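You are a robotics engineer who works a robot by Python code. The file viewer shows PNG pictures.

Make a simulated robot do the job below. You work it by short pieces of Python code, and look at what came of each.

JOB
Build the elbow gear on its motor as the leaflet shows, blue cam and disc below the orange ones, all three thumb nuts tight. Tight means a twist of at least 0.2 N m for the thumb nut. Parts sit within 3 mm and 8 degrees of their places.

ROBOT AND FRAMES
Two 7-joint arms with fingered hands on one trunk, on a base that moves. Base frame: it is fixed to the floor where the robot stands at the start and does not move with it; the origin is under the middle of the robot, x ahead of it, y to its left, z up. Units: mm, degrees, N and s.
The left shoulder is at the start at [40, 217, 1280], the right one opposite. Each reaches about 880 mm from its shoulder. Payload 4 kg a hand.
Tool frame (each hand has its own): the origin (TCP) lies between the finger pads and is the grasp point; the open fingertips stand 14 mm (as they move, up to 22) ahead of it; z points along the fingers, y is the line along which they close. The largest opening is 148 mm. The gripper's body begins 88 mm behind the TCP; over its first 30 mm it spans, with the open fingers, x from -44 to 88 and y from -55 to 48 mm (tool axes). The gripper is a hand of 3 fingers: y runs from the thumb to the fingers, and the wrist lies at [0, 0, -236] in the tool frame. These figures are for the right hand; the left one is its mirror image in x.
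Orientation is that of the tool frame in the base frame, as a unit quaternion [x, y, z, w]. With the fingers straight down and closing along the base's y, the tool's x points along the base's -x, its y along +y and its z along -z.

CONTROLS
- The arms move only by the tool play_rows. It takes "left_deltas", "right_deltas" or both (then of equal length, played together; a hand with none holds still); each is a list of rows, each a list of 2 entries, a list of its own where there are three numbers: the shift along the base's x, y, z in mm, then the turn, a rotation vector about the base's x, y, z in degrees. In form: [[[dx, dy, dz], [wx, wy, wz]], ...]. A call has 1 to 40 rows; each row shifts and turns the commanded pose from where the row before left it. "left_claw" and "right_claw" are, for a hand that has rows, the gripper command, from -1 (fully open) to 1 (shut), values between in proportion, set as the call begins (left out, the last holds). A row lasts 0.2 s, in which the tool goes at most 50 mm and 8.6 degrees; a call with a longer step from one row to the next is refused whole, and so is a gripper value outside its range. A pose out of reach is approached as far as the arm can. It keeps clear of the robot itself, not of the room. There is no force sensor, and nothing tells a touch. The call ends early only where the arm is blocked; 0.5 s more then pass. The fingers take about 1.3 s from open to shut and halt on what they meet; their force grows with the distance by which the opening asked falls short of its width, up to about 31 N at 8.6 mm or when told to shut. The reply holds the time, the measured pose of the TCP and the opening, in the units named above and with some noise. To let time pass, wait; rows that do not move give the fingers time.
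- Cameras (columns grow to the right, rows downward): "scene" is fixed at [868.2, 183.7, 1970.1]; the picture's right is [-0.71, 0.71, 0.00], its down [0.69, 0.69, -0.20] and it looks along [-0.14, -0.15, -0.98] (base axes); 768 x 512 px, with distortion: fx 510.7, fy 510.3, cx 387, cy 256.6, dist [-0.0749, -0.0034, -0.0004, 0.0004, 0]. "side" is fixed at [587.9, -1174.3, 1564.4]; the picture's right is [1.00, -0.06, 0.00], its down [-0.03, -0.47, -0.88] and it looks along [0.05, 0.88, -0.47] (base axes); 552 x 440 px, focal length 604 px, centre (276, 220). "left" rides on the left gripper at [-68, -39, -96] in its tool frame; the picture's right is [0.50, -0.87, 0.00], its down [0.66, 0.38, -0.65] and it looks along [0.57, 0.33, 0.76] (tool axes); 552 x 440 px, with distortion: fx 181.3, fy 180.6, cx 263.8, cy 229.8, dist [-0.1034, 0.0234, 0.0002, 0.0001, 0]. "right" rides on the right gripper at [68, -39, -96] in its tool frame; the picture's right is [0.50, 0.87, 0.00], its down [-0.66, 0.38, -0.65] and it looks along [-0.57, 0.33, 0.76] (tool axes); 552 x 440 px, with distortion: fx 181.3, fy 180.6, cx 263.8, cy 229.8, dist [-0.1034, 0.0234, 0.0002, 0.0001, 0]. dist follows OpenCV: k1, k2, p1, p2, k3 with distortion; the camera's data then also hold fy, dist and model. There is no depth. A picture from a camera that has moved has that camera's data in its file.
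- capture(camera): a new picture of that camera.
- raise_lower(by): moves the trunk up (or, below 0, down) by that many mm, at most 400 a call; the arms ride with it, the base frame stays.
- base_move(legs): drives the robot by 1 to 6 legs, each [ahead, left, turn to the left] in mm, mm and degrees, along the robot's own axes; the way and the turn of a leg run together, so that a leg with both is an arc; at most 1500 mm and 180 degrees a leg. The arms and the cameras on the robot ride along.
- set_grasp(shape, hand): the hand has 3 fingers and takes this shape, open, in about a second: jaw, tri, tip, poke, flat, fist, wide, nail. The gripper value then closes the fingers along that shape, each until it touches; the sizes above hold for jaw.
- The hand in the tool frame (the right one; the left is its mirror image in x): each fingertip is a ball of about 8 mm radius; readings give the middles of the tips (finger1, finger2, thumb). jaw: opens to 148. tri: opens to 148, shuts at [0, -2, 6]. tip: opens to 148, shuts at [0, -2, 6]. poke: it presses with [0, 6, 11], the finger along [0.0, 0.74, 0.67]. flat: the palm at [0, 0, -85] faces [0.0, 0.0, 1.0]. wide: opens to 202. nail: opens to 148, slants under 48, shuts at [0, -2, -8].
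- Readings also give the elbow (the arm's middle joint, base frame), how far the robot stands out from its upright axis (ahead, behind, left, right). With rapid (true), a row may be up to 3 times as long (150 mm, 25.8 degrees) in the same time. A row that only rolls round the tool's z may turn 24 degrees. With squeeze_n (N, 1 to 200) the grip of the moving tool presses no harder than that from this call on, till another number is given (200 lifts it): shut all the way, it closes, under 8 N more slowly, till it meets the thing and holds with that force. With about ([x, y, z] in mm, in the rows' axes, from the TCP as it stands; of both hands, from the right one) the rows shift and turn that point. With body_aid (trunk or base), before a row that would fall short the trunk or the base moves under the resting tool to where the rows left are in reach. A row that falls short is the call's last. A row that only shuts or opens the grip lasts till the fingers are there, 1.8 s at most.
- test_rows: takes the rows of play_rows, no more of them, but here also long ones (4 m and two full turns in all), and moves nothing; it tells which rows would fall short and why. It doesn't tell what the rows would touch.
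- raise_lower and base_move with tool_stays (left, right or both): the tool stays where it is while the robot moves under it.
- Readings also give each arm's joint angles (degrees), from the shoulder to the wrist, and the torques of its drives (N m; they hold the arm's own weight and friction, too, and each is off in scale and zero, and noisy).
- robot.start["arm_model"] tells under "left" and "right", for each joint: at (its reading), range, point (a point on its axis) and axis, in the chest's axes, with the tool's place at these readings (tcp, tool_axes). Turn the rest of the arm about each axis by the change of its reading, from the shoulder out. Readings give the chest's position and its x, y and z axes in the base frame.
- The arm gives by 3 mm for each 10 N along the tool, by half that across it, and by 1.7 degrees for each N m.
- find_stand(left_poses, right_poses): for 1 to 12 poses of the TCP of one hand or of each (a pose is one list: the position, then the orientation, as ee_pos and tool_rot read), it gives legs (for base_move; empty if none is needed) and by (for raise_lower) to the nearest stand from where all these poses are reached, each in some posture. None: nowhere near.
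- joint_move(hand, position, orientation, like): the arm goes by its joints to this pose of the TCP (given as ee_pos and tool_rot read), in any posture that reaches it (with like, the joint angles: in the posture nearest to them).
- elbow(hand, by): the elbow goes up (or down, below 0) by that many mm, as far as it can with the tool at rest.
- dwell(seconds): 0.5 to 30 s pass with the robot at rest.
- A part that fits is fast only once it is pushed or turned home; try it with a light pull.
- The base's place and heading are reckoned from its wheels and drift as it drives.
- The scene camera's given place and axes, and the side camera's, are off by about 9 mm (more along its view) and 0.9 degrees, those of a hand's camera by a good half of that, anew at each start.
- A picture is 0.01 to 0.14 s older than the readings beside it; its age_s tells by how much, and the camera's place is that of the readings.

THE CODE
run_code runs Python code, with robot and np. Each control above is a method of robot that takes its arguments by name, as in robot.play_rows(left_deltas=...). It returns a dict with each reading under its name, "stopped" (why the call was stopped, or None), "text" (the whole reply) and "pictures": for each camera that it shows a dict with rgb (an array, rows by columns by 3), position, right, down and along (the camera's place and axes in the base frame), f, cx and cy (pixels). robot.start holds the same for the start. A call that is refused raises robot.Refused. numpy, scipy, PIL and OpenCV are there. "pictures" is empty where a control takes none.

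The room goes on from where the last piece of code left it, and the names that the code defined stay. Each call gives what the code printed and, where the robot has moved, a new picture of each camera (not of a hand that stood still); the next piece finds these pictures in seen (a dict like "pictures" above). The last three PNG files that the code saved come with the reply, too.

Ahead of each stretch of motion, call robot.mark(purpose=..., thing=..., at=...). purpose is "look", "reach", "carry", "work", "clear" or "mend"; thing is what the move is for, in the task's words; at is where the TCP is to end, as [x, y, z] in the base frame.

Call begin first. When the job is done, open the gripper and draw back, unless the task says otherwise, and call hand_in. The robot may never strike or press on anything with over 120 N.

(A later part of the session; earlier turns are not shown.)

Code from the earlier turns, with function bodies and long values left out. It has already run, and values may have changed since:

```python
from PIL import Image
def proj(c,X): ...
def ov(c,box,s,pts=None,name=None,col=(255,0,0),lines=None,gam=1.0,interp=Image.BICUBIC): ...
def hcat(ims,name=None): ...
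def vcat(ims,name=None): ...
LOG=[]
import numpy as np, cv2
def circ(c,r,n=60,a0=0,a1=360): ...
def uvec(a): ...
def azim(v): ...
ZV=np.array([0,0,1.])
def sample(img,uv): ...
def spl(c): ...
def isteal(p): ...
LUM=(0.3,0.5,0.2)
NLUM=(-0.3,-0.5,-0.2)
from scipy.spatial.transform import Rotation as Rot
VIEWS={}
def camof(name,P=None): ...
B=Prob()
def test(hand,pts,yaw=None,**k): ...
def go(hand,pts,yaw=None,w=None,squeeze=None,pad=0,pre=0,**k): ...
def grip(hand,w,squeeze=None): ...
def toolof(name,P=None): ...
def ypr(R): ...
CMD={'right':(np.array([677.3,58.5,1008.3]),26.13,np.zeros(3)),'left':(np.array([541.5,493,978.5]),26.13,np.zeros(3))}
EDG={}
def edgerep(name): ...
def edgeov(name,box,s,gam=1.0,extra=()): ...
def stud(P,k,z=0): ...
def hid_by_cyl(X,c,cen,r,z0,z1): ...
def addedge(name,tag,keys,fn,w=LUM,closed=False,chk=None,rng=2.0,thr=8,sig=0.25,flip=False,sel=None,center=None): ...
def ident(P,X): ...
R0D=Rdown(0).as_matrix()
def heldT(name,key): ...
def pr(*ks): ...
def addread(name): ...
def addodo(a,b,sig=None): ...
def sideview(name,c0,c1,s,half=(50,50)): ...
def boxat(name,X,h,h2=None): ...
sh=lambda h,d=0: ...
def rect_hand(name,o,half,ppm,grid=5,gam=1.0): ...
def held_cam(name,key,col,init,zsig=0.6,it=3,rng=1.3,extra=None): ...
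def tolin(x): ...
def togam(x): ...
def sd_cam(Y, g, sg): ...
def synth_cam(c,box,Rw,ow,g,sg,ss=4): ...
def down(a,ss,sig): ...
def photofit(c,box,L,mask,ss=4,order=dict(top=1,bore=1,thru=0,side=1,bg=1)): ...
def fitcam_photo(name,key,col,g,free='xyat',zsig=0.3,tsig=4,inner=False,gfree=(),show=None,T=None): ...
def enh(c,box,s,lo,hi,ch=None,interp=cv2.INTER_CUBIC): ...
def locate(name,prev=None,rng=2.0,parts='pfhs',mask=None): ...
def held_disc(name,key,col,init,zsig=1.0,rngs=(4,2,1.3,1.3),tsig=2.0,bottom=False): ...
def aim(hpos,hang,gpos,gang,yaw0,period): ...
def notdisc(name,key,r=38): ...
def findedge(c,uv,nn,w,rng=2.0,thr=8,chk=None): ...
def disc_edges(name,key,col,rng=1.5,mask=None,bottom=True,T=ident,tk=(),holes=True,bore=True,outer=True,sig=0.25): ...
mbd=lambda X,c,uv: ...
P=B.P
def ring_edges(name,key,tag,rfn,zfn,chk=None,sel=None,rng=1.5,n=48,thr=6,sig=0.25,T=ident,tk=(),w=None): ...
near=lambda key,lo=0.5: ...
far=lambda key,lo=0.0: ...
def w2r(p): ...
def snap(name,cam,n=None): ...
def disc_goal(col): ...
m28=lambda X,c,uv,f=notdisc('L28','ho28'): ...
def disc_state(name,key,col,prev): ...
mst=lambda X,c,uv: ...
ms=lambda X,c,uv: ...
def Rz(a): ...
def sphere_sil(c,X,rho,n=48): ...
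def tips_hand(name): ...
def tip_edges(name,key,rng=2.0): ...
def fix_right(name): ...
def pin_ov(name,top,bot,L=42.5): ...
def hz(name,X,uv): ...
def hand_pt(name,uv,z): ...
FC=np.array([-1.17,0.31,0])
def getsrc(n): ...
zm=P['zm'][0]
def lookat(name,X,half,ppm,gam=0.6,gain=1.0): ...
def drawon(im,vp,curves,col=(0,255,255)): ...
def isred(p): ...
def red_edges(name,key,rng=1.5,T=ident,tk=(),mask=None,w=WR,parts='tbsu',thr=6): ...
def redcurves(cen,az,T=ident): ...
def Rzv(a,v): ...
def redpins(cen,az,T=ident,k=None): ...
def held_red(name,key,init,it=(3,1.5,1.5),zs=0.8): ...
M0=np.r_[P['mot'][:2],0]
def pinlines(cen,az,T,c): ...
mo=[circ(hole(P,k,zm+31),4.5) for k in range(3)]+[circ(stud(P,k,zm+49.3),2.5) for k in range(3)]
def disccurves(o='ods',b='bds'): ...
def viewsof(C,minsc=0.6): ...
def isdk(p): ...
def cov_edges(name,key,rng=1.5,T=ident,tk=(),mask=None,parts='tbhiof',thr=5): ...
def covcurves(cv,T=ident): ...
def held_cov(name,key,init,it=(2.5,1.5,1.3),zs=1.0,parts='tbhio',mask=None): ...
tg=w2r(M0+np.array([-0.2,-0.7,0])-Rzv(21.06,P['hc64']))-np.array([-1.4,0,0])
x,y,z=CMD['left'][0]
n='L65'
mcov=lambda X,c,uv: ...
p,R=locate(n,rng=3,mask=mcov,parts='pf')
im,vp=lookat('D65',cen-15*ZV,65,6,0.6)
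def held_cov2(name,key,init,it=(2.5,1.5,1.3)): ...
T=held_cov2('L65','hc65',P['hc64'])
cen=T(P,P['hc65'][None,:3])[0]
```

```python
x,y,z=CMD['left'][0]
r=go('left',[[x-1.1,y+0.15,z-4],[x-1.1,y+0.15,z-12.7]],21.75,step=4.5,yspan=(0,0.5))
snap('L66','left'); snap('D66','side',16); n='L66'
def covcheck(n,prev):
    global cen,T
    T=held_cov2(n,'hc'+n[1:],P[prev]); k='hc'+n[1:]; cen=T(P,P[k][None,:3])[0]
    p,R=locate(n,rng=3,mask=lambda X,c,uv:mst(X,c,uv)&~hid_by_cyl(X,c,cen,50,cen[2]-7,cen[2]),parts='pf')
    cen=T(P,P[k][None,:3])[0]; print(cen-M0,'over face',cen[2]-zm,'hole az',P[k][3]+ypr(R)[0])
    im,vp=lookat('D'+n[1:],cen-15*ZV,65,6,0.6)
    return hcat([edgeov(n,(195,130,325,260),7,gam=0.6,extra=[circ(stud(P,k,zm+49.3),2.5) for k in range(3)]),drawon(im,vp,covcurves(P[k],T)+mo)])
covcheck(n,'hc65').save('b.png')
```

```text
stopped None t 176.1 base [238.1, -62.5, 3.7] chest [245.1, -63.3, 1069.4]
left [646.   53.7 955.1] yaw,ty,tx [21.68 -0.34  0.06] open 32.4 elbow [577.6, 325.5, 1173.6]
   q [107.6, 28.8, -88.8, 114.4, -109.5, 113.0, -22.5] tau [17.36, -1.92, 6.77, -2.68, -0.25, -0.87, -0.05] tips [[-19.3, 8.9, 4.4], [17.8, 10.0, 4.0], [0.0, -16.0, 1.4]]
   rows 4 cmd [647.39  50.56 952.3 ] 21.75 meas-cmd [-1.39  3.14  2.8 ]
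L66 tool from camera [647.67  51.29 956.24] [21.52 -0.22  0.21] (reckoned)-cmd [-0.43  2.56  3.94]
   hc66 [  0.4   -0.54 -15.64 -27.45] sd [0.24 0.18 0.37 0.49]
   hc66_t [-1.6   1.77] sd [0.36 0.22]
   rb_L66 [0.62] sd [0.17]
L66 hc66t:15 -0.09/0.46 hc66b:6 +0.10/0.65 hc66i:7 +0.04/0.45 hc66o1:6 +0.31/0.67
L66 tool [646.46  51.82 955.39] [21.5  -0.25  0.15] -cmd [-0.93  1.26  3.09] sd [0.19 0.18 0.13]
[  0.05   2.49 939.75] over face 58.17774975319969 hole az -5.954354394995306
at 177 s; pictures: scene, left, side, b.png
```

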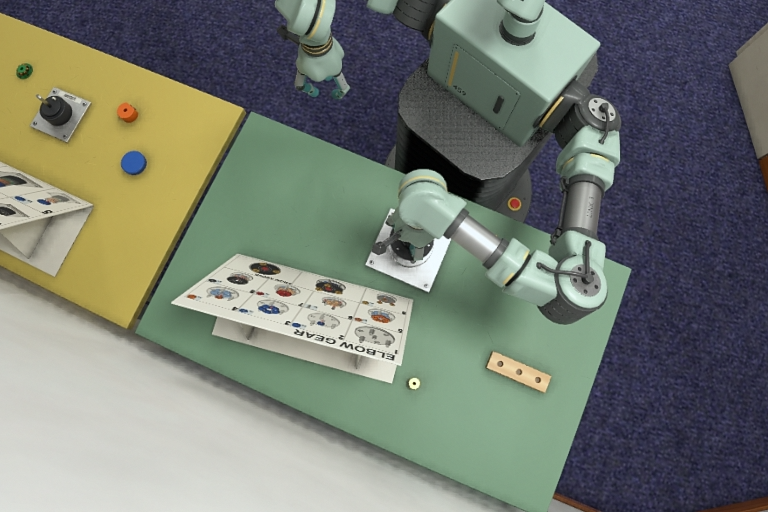

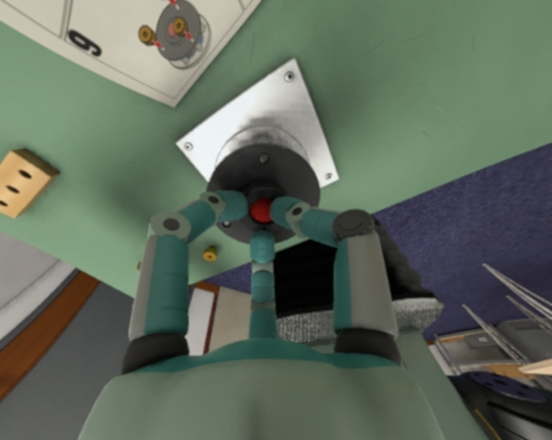

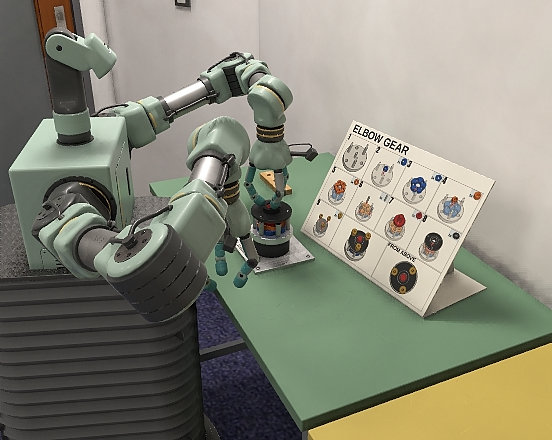

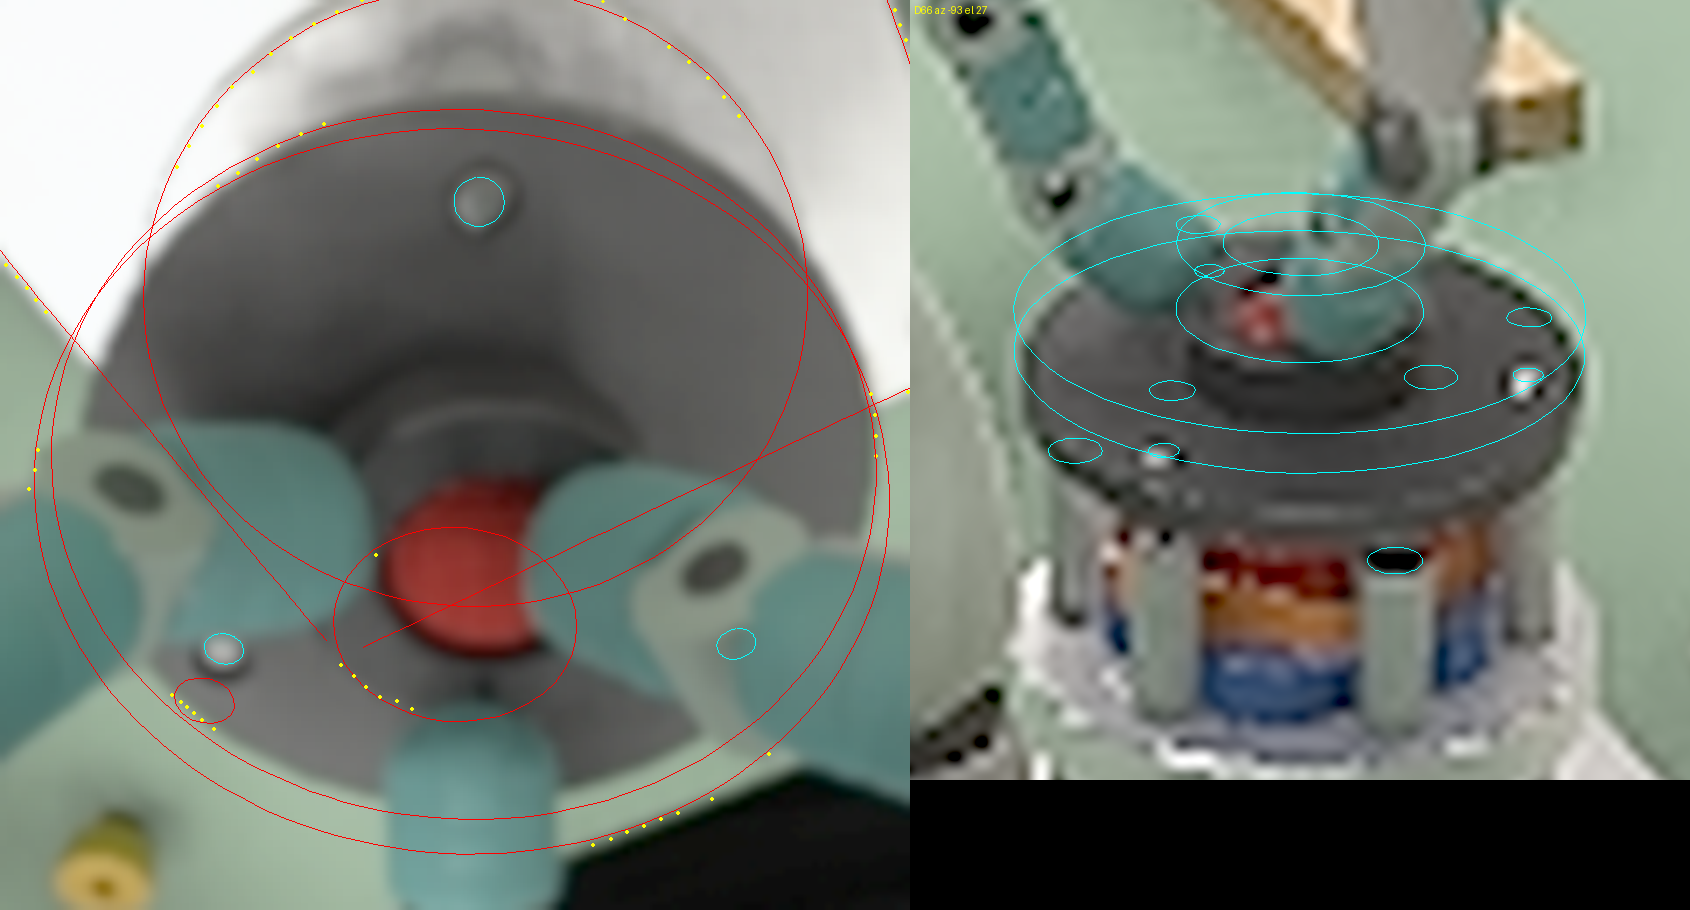

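```python
snap('R66','right',16); snap('D66b','side',16); snap('L66b','left'); locate('L66b',rng=3,mask=lambda X,c,uv:mst(X,c,uv)&~hid_by_cyl(X,c,M0,50,922,933),parts='pf')
B.par('cw',[M0[0],M0[1],zm+49,-8.8],[2,2,5,2]); B.par('cw_t',[0,0],3)
def Tw(P,X,key='cw'):
    o=P[key][:3]; return (X-o)@Rot.from_rotvec(np.radians(np.r_[P[key+'_t'],0])).as_matrix().T+o
def rim_edges(name,key,T,rg,tk,bias=-0.3):
    cen=lambda P,dz=0:P[key][:3]+dz*ZV; C=lambda P,dz=0:T(P,cen(P,dz)[None]); ks=[key]+tk
    def fc(X,c): o=C(B.P)[0]; u=(c['position']-o)[:2]; return ((X-o)[:,:2]@u)/np.linalg.norm(u)/np.linalg.norm((X-o)[:,:2],axis=1)
    ok=lambda a,b:isdk(a)&~isteal(b)&~isteal(a); lim=47.3/np.linalg.norm((camof(name)['position']-C(B.P)[0])[:2])
    addedge(name,key+'t',ks,lambda P,c:T(P,circ(cen(P,-0.2),P['covg'][0]-0.2+bias,120)),None,True,ok,rg,5,center=lambda P,X:C(P),sel=lambda X,c,uv:fc(X,c)<lim-0.08)
    addedge(name,key+'b',ks,lambda P,c:T(P,circ(cen(P,0.2-P['covg'][1]),P['covg'][0]-0.2+bias,120)),None,True,ok,rg,5,center=lambda P,X:C(P,-5),sel=lambda X,c,uv:fc(X,c)>lim+0.05)
for rg in (4,2.5,1.5,1.3):
    for m in ('L66b','D66b','R66'): rim_edges(m,'cw',Tw,rg if m[0]=='L' else min(rg,2),['cw_t'])
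    B.solve(['cw','cw_t'])
pr('cw','cw_t'); print(P['cw'][:3]-M0-zm*ZV)
p,R=toolof('L66b'); tips=p+np.array(LOG[-1]['left_fingertips'])@R.T; print(tips-M0-zm*ZV)
ims=[]
for m in ('D66b','R66'):
    im,vp=lookat(m,M0+(zm+50)*ZV,60,5,0.5); ims.append(vcat([im,drawon(im,vp,covcurves(P['cw'],Tw)+[sphere_sil(camof(m),q,8) for q in tips])]))
hcat(ims+[vcat([ov(camof('L66b'),(200,135,330,255),5,gam=0.5),edgeov('L66b',(200,135,330,255),5,gam=0.5,extra=covcurves(P['cw'],Tw)+[sphere_sil(camof('L66b'),q,8) for q in tips])])]).save('b.png')
```

```text
R66 tool from camera [ 546.99 -309.44  989.1 ] [69.08  0.4   0.01] (reckoned)-cmd [-0.66 -2.11 -1.9 ]
L66b tool from camera [647.68  51.22 956.24] [21.51 -0.23  0.22] (reckoned)-cmd [-0.43  2.5   3.94]
L66b tool [646.38  51.83 955.38] [21.48 -0.26  0.15] -cmd [-1.01  1.27  3.08] sd [0.19 0.17 0.13]
   cw [646.95  48.34 930.81  -8.8 ] sd [0.05 0.06 0.1  2.  ]
   cw_t [4.3  1.49] sd [0.17 0.17]
[-0.1  -0.68 49.24]
[[ 14.05  18.17  69.51]
 [-20.88   5.61  69.72]
 [  5.19 -12.08  72.39]]
at 182 s; pictures: b.png
```

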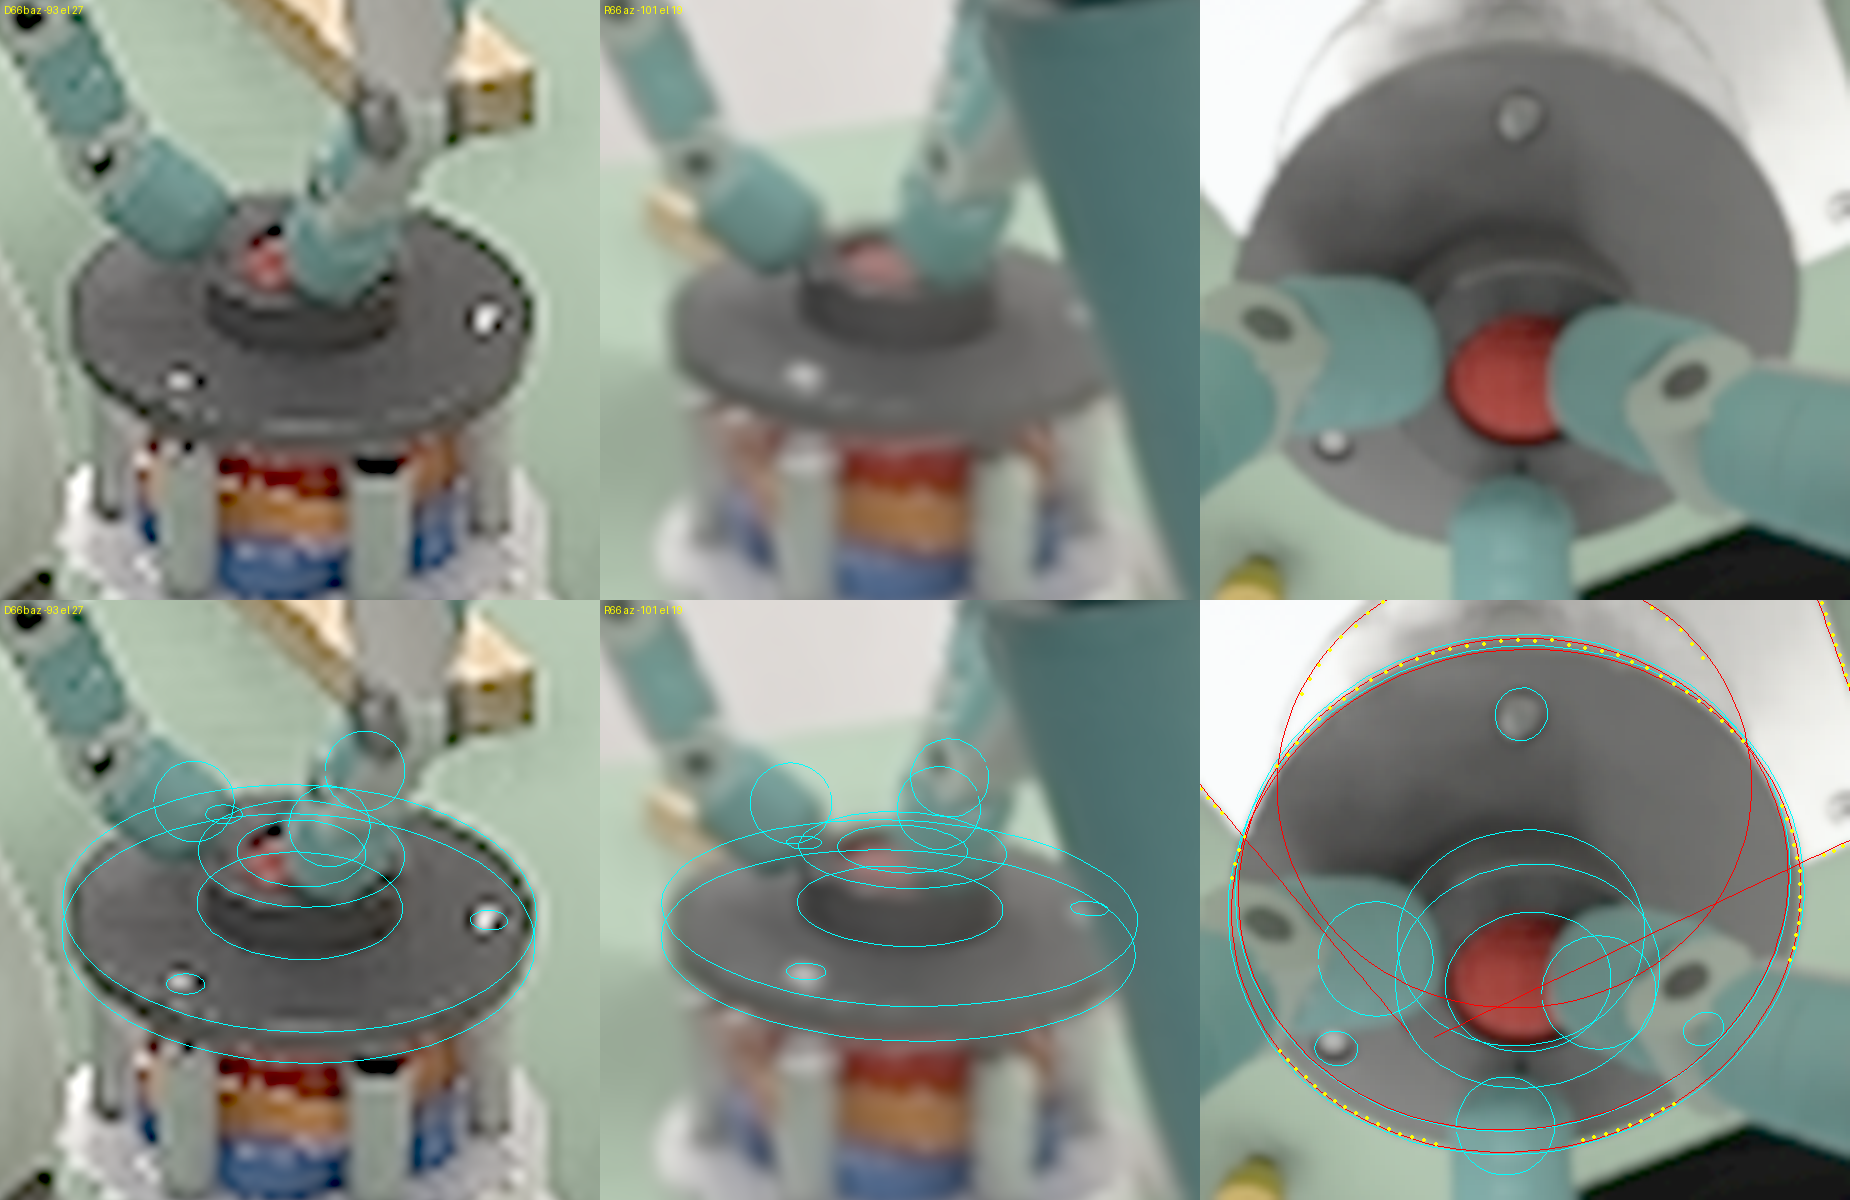

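```python
robot.mark(purpose='clear',thing='black cover',at=[float(v) for v in CMD['left'][0]])
r=grip('left',50)
snap('L67','left'); snap('D67','side',16); snap('R67','right',16)
def covfit(i,z0,rgs=(4,2.5,1.5,1.3)):
    for key in list(B.terms):
        if key[0]=='e' and key[2] in('cwt','cwb'): B.terms.pop(key); EDG.pop(key[1:],None)
    B.par('cw',[M0[0],M0[1],zm+z0,-8.8],[2,2,5,2]); B.par('cw_t',[0,0],3)
    L='L%d'%i; locate(L,rng=3,mask=lambda X,c,uv:mst(X,c,uv)&~hid_by_cyl(X,c,M0,50,zm+z0-8,zm+z0+2),parts='pf')
    for rg in rgs:
        for m in (L,'D%d'%i,'R%d'%i): rim_edges(m,'cw',Tw,rg if m[0]=='L' else min(rg,2),['cw_t'])
        B.solve(['cw','cw_t'])
    pr('cw','cw_t'); print(P['cw'][:3]-M0-zm*ZV)
    ims=[]
    for m in ('D%d'%i,'R%d'%i):
        im,vp=lookat(m,M0+(zm+45)*ZV,60,5,0.5); ims.append(vcat([im,drawon(im,vp,covcurves(P['cw'],Tw))]))
    bx=boxat(L,P['cw'][:3]+6*uvec(azim(camof(L)['position']-M0)),65,60)
    return hcat(ims+[vcat([ov(camof(L),bx,5,gam=0.5),edgeov(L,bx,5,gam=0.5,extra=covcurves(P['cw'],Tw))])])
covfit(67,39).save('b.png')
```

```text
stopped None t 183.2 base [238.1, -62.6, 3.7] chest [245.6, -64.6, 1070.2]
left [647.   50.9 954.9] yaw,ty,tx [21.68 -0.25 -0.07] open 50.2 elbow [579.2, 324.2, 1172.1]
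   q [107.6, 28.6, -88.7, 114.4, -109.5, 112.8, -22.4] tau [17.85, 0.0, 6.52, -2.59, -0.07, -0.11, -0.1] tips [[-30.0, 16.3, 5.5], [29.3, 16.7, 6.1], [-0.5, -33.5, 6.2]]
   rows 1 cmd [647.39  50.56 952.3 ] 21.75 meas-cmd [-0.39  0.34  2.6 ]
L67 tool from camera [646.51  49.43 955.27] [21.29 -0.34  0.16] (reckoned)-cmd [-1.59  0.7   2.97]
R67 tool from camera [ 546.6  -310.43  989.68] [69.13  0.34  0.08] (reckoned)-cmd [-1.04 -3.11 -1.32]
L67 tool [646.91  49.29 955.4 ] [21.36 -0.29  0.05] -cmd [-0.48 -1.28  3.1 ] sd [0.19 0.17 0.13]
   cw [646.9   48.85 921.43  -8.8 ] sd [0.05 0.07 0.11 2.  ]
   cw_t [0.52 0.36] sd [0.16 0.16]
[-0.15 -0.18 39.85]
at 183 s; pictures: scene, left, side, b.png
```

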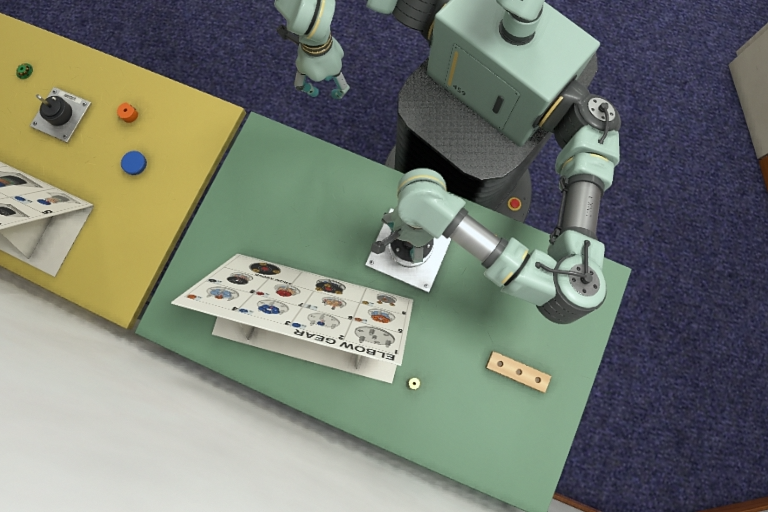

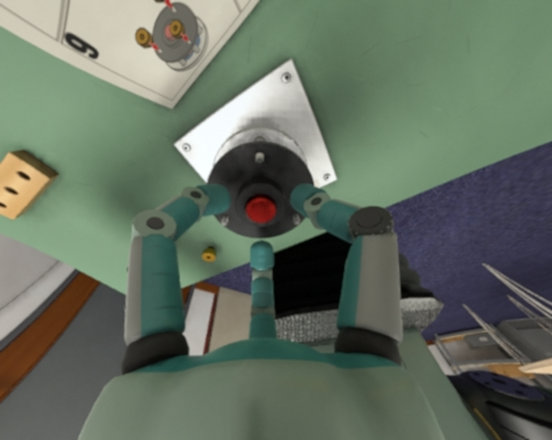

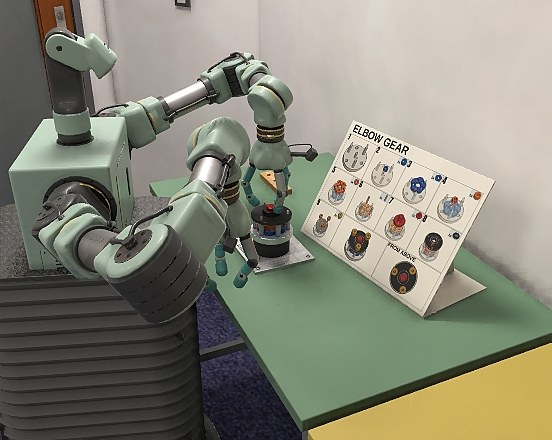

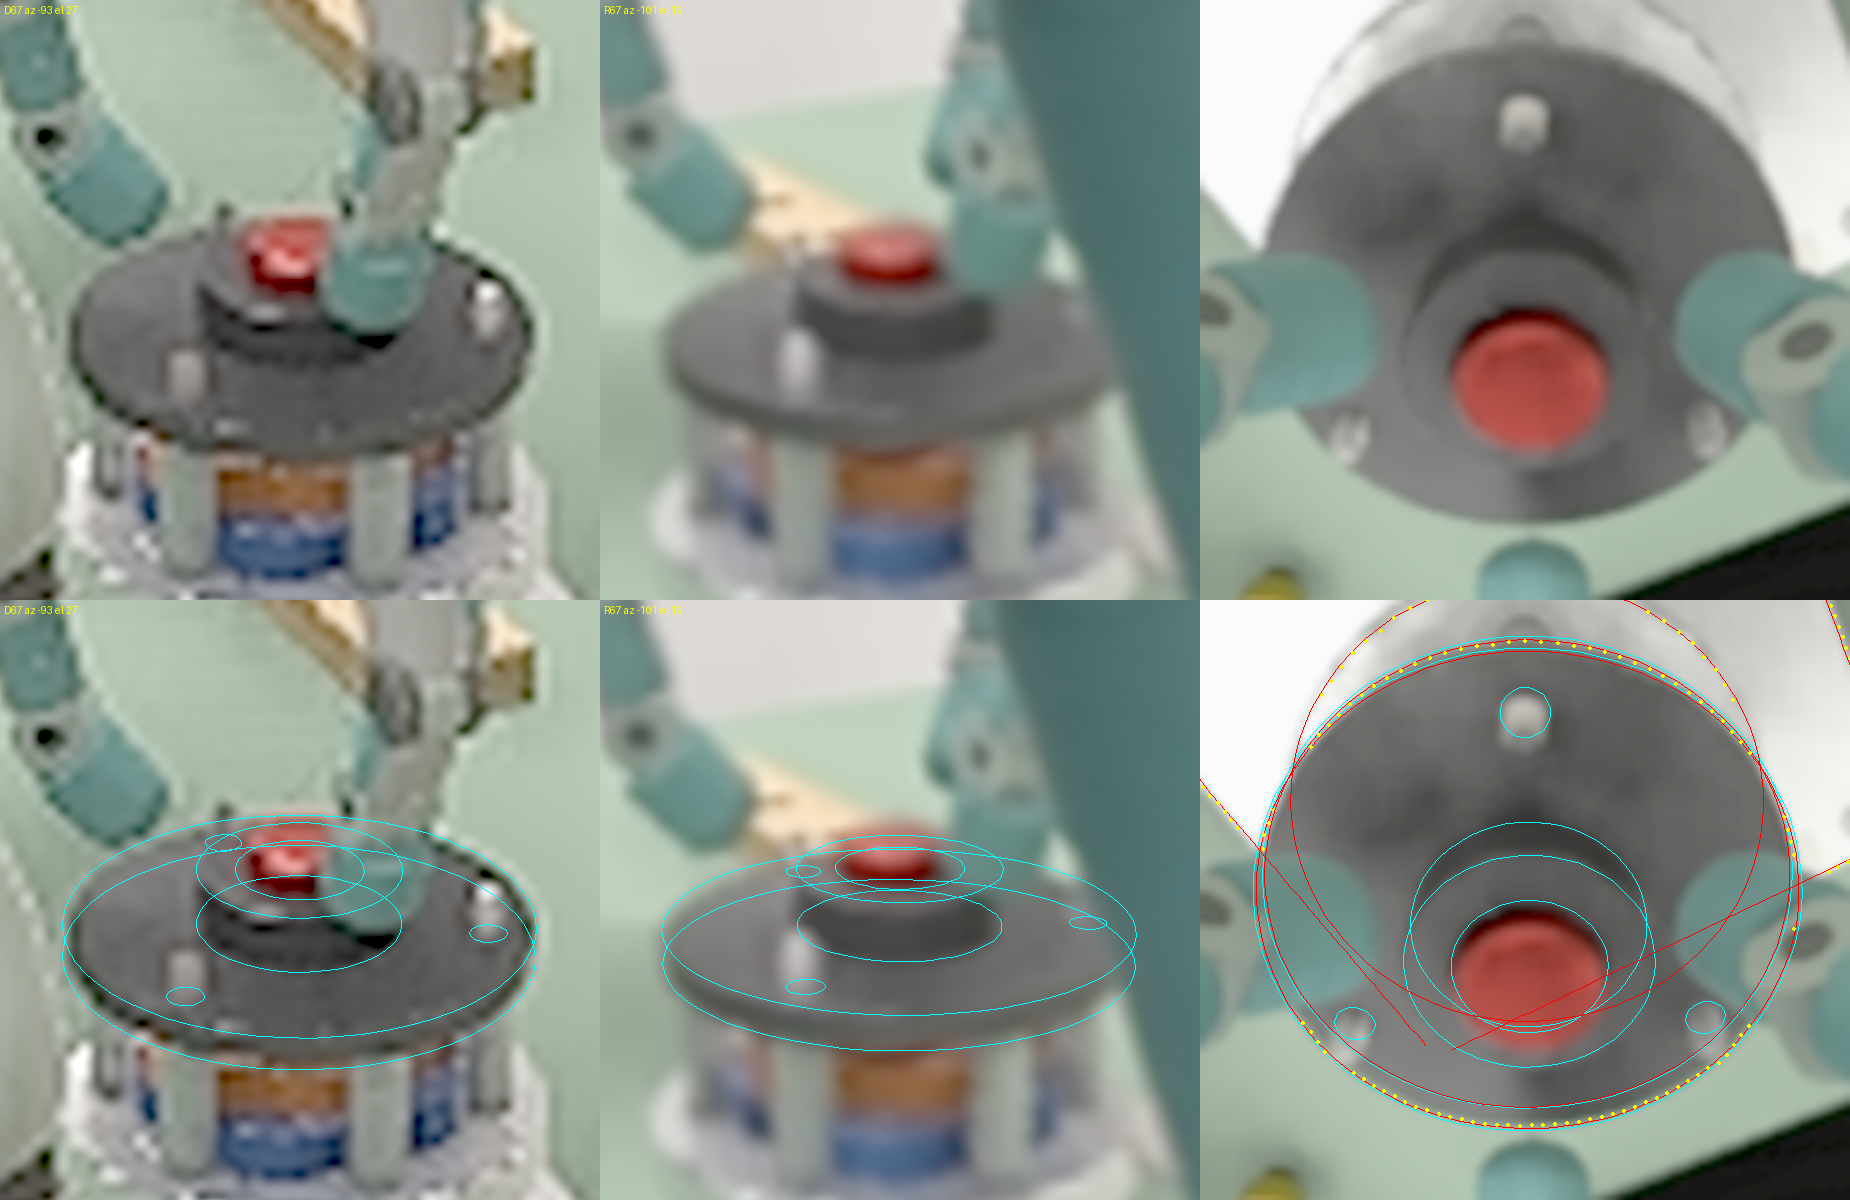

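```python
pr('p_n1','p_n2','p_n3')
for k in '123': print(k,viewsof(P['p_n'+k]-8*ZV,0.8))
```

```text
p_n1 [496.78 170.   841.89] sd None
   p_n2 [481.34 321.33 841.89] sd None
   p_n3 [856.   264.99 841.87] sd None
1 [('L2', 420, 36, 68, 0.82), ('R6', 303, 43, -62, 0.83), ('R7', 273, 42, -64, 1.12), ('R8', 274, 39, -63, 1.05), ('R9', 264, 37, -63, 1.13), ('R10', 313, 44, -63, 0.83), ('R13', 299, 46, -63, 0.89), ('R14', 285, 43, -63, 0.96), ('R15', 270, 40, -63, 1.05), ('R16', 262, 37, -63, 1.12), ('R17', 310, 46, -63, 0.88), ('L25', 419, 36, 68, 0.81), ('L46', 302, 41, -7, 0.84), ('L47', 296, 39, -7, 0.87), ('L52', 245, 65, -74, 1.63), ('L55', 249, 65, -73, 1.58)]
2 [('R7', 395, 27, -73, 0.86), ('R9', 391, 24, -72, 0.82), ('L49', 313, 33, 55, 0.86), ('L50', 296, 28, 54, 0.98), ('L51', 296, 28, 54, 0.98), ('L56', 271, 38, -7, 1.16), ('L57', 255, 32, -8, 1.46), ('L58', 253, 32, -8, 1.53), ('L63', 234, 30, 44, 0.81), ('L64', 231, 29, 43, 0.83)]
3 []
at 183 s; pictures: none, as the robot has not moved
```

```python
ims=[lookat(n,P['p_n1']-10*ZV,22,10,0.7)[0] for n in ('R7','R9','R16','L52')]+[lookat(n,P['p_n2']-10*ZV,22,10,0.7)[0] for n in ('R7','L50','L56','L58')]
vcat([hcat(ims[i:i+4]) for i in (0,4)]).save('b.png')
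def leaf(name,t0,t1,h0,h1,ppm=4):
    c=camof(name); o=np.array([725.7,136.1,827]); et=np.array([0.503,-0.864,0]); eh=np.array([0.864*0.573,0.503*0.573,1]); eh/=np.linalg.norm(eh)
    U,V=np.meshgrid(np.arange(t0,t1,1/ppm),np.arange(h1,h0,-1/ppm)); X=o+U[...,None]*et+V[...,None]*eh
    im=sample(spl(VIEWS[name]),proj(c,X.reshape(-1,3)).reshape(U.shape+(2,))); return Image.fromarray(np.clip(im,0,255).astype(np.uint8))
hcat([leaf('L48',0,330,0,130,5)]).save('c.png')
```

```text
at 183 s; pictures: b.png, c.png
```

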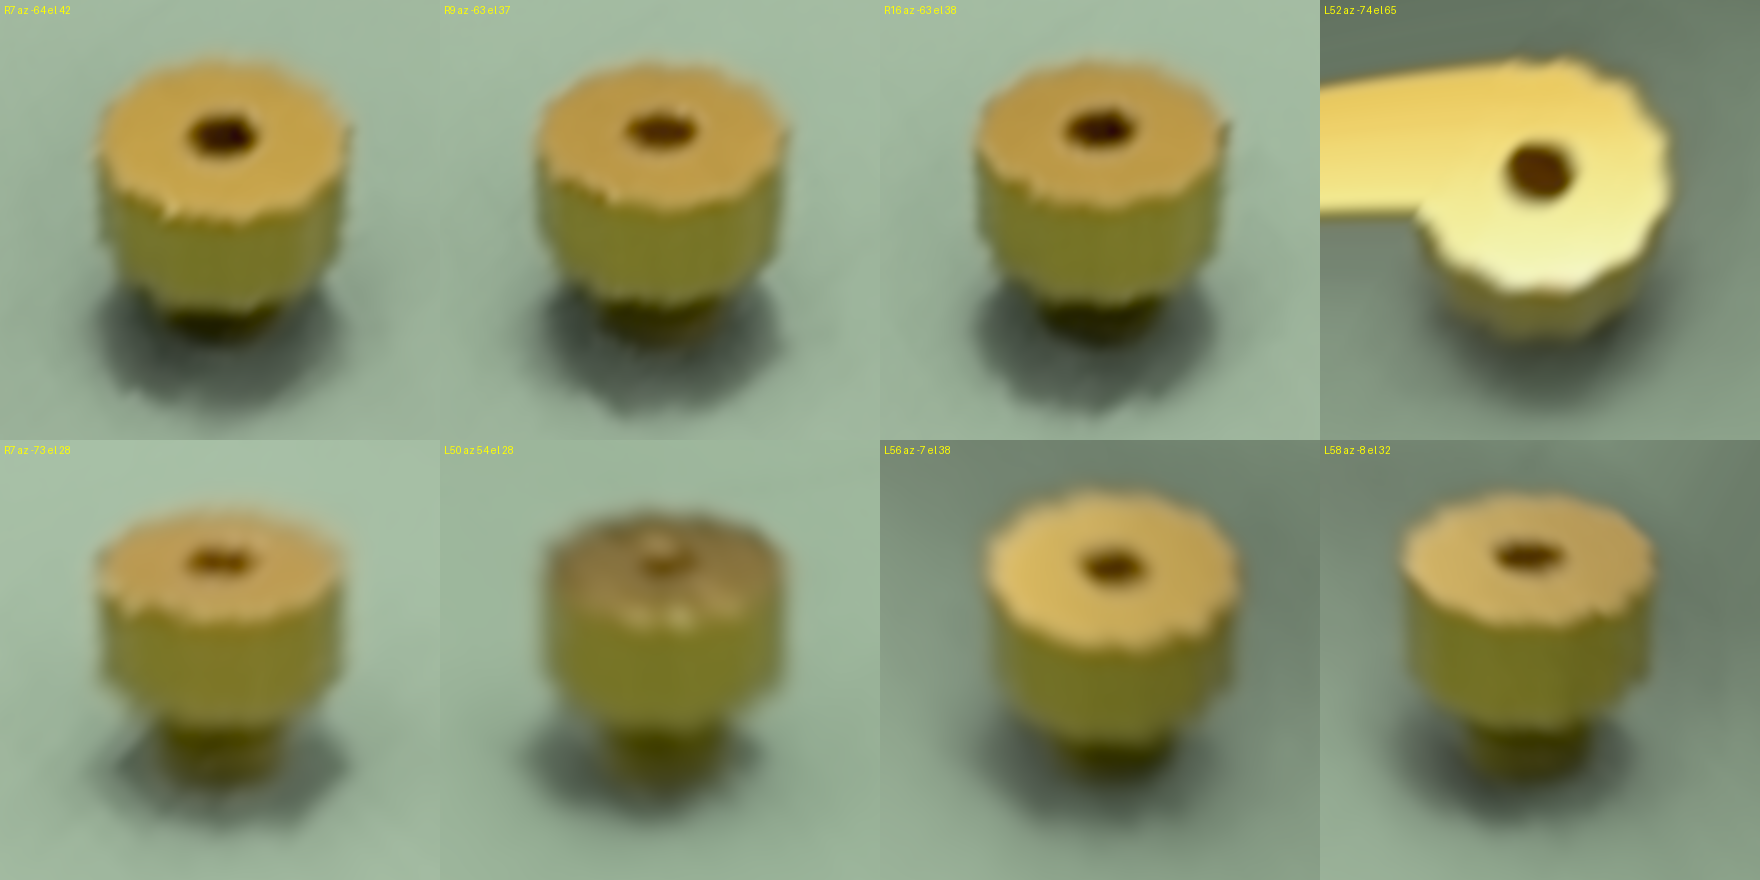

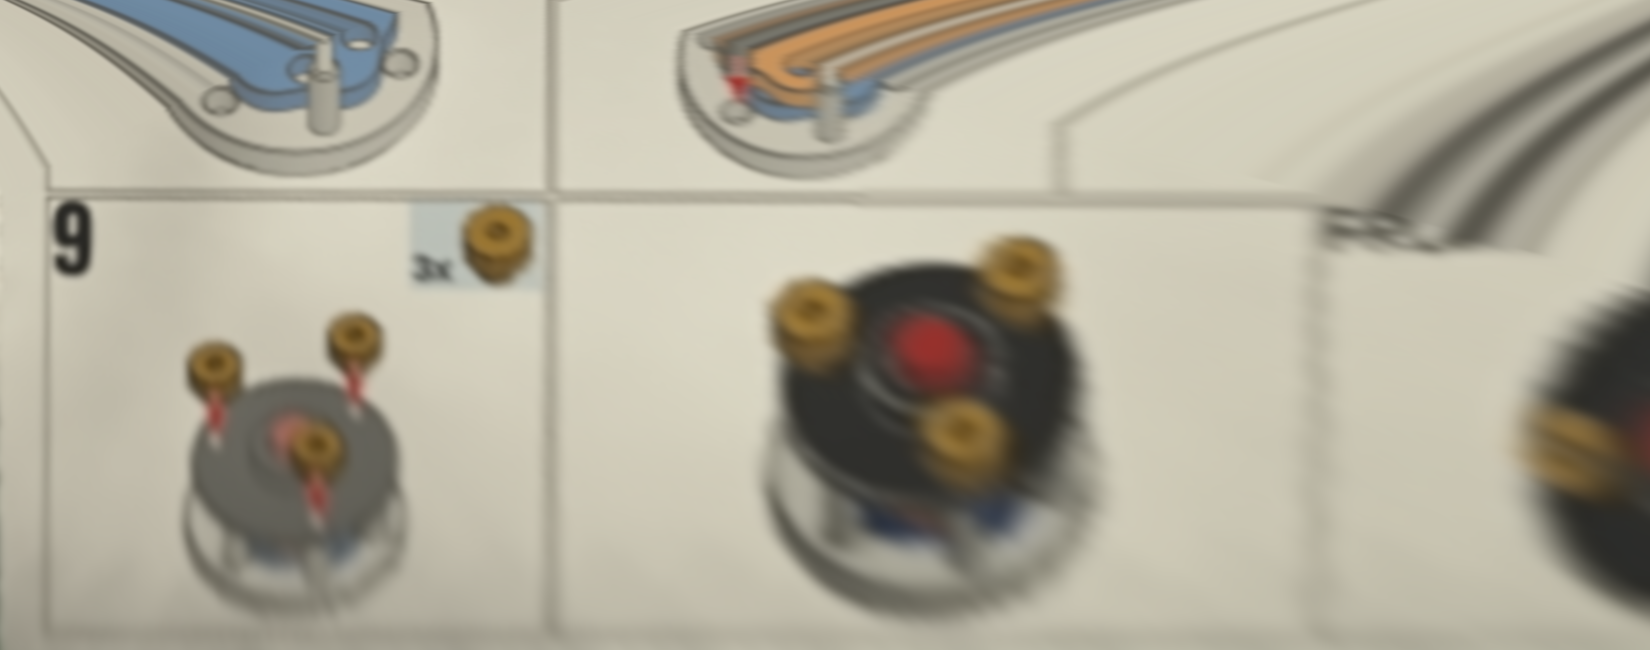

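```python
def isbrass(p): return (p[:,0]>1.35*p[:,2])&(p[:,1]>1.2*p[:,2])&(p[:,0]>0.85*p[:,1])
B.par('nutg',[12.0,12.0,3.3],[1,2,1])
for k in '123': B.par('nut'+k,P['p_n'+k],[4,4,1.5])
WB=np.array([0.6,0.3,-1.2])
def nut_edges(name,key,rng=1.5,T=ident,tk=(),parts='thn',mask=None):
    m=(lambda X,c,uv:np.ones(len(X),bool)) if mask is None else mask
    ks=[key,'nutg']+list(tk); cen=lambda P,dz=0:P[key][:3]+dz*ZV; C=lambda P,dz=0:T(P,cen(P,dz)[None]); G=lambda P:P['nutg']
    def fc(X,c): o=C(B.P)[0]; u=(c['position']-o)[:2]; return ((X-o)[:,:2]@u)/np.linalg.norm(u)/np.linalg.norm((X-o)[:,:2],axis=1)
    if 't' in parts: addedge(name,key+'t',ks,lambda P,c:T(P,circ(cen(P),G(P)[0],48)),WB,True,lambda a,b:isbrass(a)&~isbrass(b),rng,6,center=lambda P,X:C(P),sel=lambda X,c,uv:m(X,c,uv)&(fc(X,c)<0.1),sig=0.4)
    if 'n' in parts: addedge(name,key+'n',ks,lambda P,c:T(P,circ(cen(P),G(P)[0]-0.2,48)),LUM,True,lambda a,b:isbrass(a)&isbrass(b),rng,6,center=lambda P,X:C(P),sel=lambda X,c,uv:m(X,c,uv)&(fc(X,c)>0.5),sig=0.4)
    if 'b' in parts: addedge(name,key+'b',ks,lambda P,c:T(P,circ(cen(P,-G(P)[1]),G(P)[0]-0.2,48)),LUM,True,lambda a,b:isbrass(a),rng,5,center=lambda P,X:C(P,-12),sel=lambda X,c,uv:m(X,c,uv)&(fc(X,c)>0.75),sig=0.4)
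    if 'h' in parts: addedge(name,key+'h',ks,lambda P,c:T(P,circ(cen(P),G(P)[2],16)),NLUM,True,lambda a,b:isbrass(b),rng,6,center=lambda P,X:C(P),sel=m,sig=0.2)
NV={'1':['R6','R7','R9','R14','R16','L47','L55','L62','L65','S0','L25'],'2':['R7','R9','L49','L50','L56','L57','L58','S0','L25'],'3':['S0','L49','L50','L52','L54','L25']}
for rg in (2.5,1.5,1.3):
    for k in NV:
        for n in NV[k]: nut_edges(n,'nut'+k,rg,parts='thnb' if n[0]!='S' and k!='3' else 'th')
    B.solve(['nut1','nut2','nut3','nutg'],it=3)
pr('nut1','nut2','nut3','nutg')
def nutcurves(cen,T=ident):
    g=P['nutg']; cen=np.array(cen[:3]); cl=lambda X:np.vstack([X,X[:1]])
    return [cl(T(P,X)) for X in (circ(cen,g[0]),circ(cen-g[1]*ZV,g[0]),circ(cen,g[2]),circ(cen-21.6*ZV,6.7))]
ims=[]
for k,n in (('1','R7'),('1','R16'),('1','L55'),('1','L65'),('2','R7'),('2','L50'),('2','L58'),('3','L50')):
    im,vp=lookat(n,P['nut'+k]-10*ZV,22,10,0.7); ims.append(drawon(im,vp,nutcurves(P['nut'+k])))
vcat([hcat(ims[i:i+4]) for i in (0,4)]).save('b.png')
```

```text
nut1 [496.98 170.13 842.7 ] sd [0.03 0.04 0.05]
   nut2 [480.82 322.2  842.83] sd [0.07 0.05 0.04]
   nut3 [855.59 266.25 842.51] sd [0.25 0.19 0.15]
   nutg [11.97 11.61  3.62] sd [0.03 0.07 0.02]
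at 183 s; pictures: b.png
```

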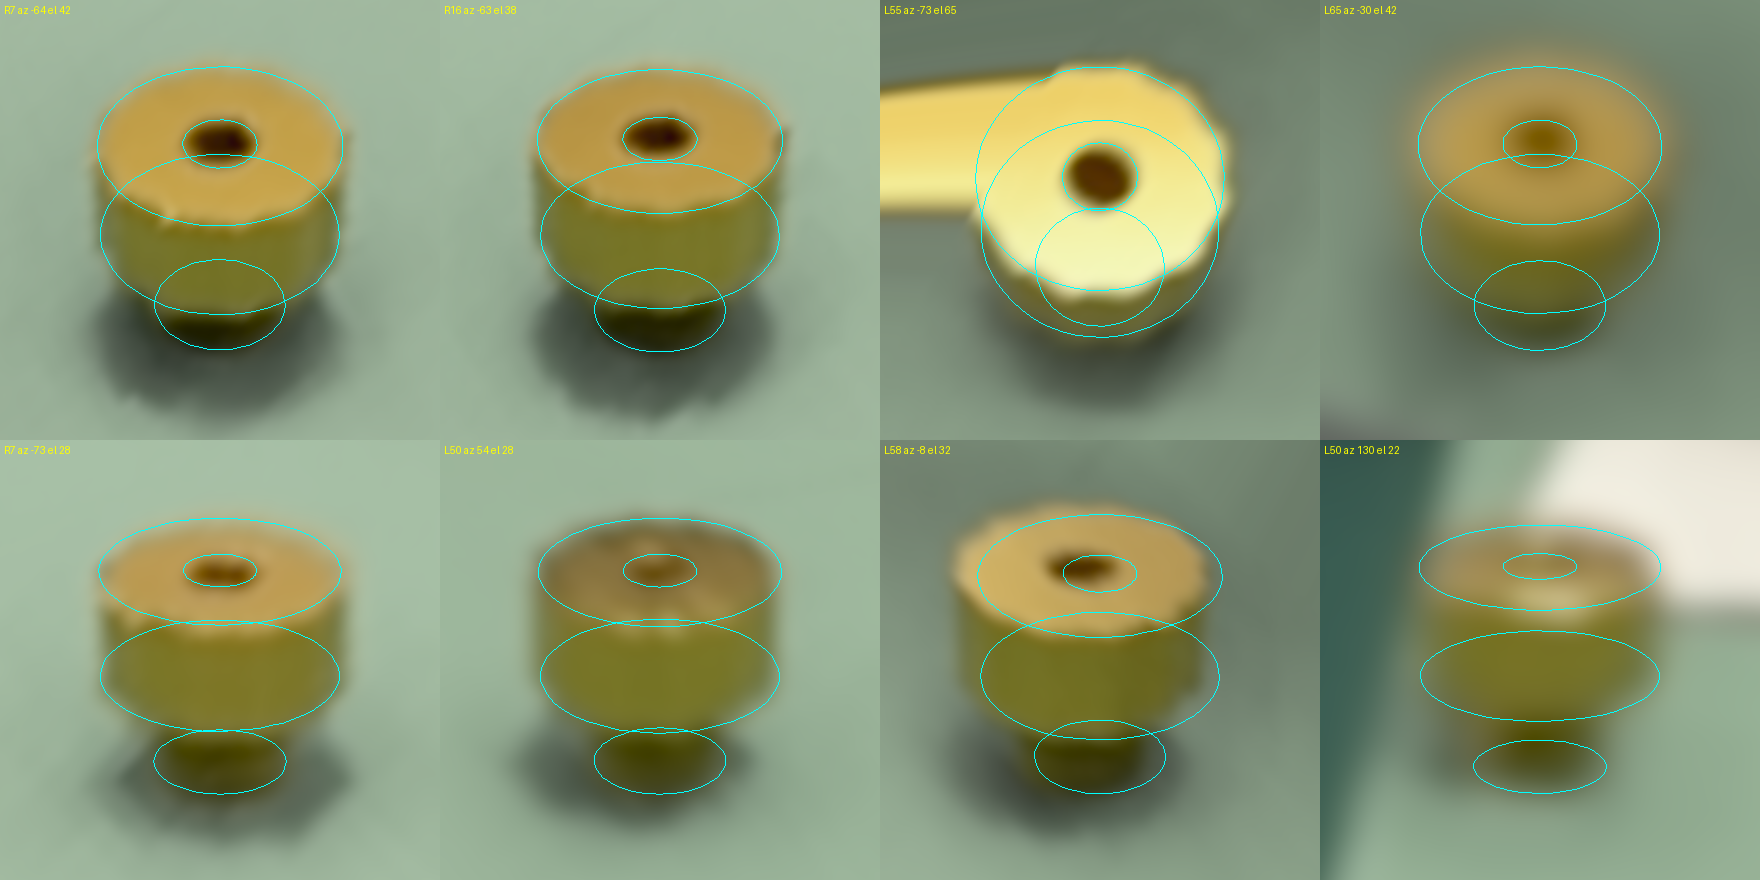

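```python
tg=w2r(P['nut1']-Rzv(90,FC))-np.array([-1.5,0,2.8]); print(tg)
x,y,z=CMD['left'][0]
pts=[[x-5,y+4,985],[tg[0]+10,tg[1]-8,960],[tg[0],tg[1],900],[tg[0],tg[1],848]]
test('left',pts,90.3)
robot.mark(purpose='reach',thing='thumb nut',at=[float(tg[0]),float(tg[1]),842.7])
r=go('left',pts,90.3,w=40,yspan=(0.1,0.85),step=30)
snap('L68','left'); n='L68'
def nutlook(n,key):
    B.par('tmp',P[key],[5,5,0.3])
    for rg in (3,1.8,1.3): nut_edges(n,'tmp',rg); B.solve(['tmp'])
    p,R=toolof(n); fc=p+R@R0D.T@np.r_[FC[:2],0]; d=P['tmp']-fc; print(p,ypr(R),'nut',P['tmp'],'d',d); edgerep(n)
    im=edgeov(n,boxat(n,P['tmp'],40),10,gam=0.7,extra=nutcurves(P['tmp']))
    for t in 'thn': B.terms.pop(('e',n,'tmp'+t),None); EDG.pop((n,'tmp'+t),None)
    return d,im
d,im=nutlook(n,'nut1')
im2,vp=lookat(n,M0+(zm+25)*ZV,65,7,0.6)
hcat([im,drawon(im2,vp,covcurves(P['cw'],Tw)[:2])]).save('b.png')
```

```text
[497.46 172.36 839.9 ]
12 left hand would fall short: row 8, 9, 10, 11, 12 (row 8: joint 4 at its end (1 is at the shoulder); short by 19.0 mm and 4.0 degrees; the last pose is in reach with the trunk moved by -150.0 mm; with body_aid the robot looks for a place from which the rows are in reach)
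left fingertips at the last pose, as now bent (base frame): [[480.0, 201.0, 845.0], [480.0, 143.0, 844.0], [529.0, 173.0, 844.0]]
stopped None t 186.2 base [238.1, -62.5, 3.7] chest [245.8, -64.5, 1070.9]
left [512.7 159.5 950.3] yaw,ty,tx [70.78  0.11  0.35] open 40.0 elbow [493.3, 431.8, 1141.4]
   q [105.4, 51.0, -77.0, 144.2, -104.5, 119.2, 32.6] tau [13.16, -2.15, 4.73, -3.67, -0.14, -0.11, -0.03] tips [[-24.3, 14.5, 5.2], [24.4, 14.2, 6.6], [-0.4, -28.2, 5.8]]
   rows 15 cmd [497.46 172.36 848.  ] 90.3 meas-cmd [ 15.24 -12.86 102.3 ]
L68 tool from camera [512.56 158.82 950.82] [70.5   0.16  0.28] (reckoned)-cmd [ 13.83 -12.4  102.82]
[512.56 158.82 950.82] [70.5   0.16  0.28] nut [495.71 169.22 842.67] d [ -16.16   11.4  -108.15]
L68 tmpt:26 -0.01/0.09 tmpn:16 +0.09/0.20 tmph:16 -0.02/0.10
at 186 s; pictures: scene, left, side, b.png
```

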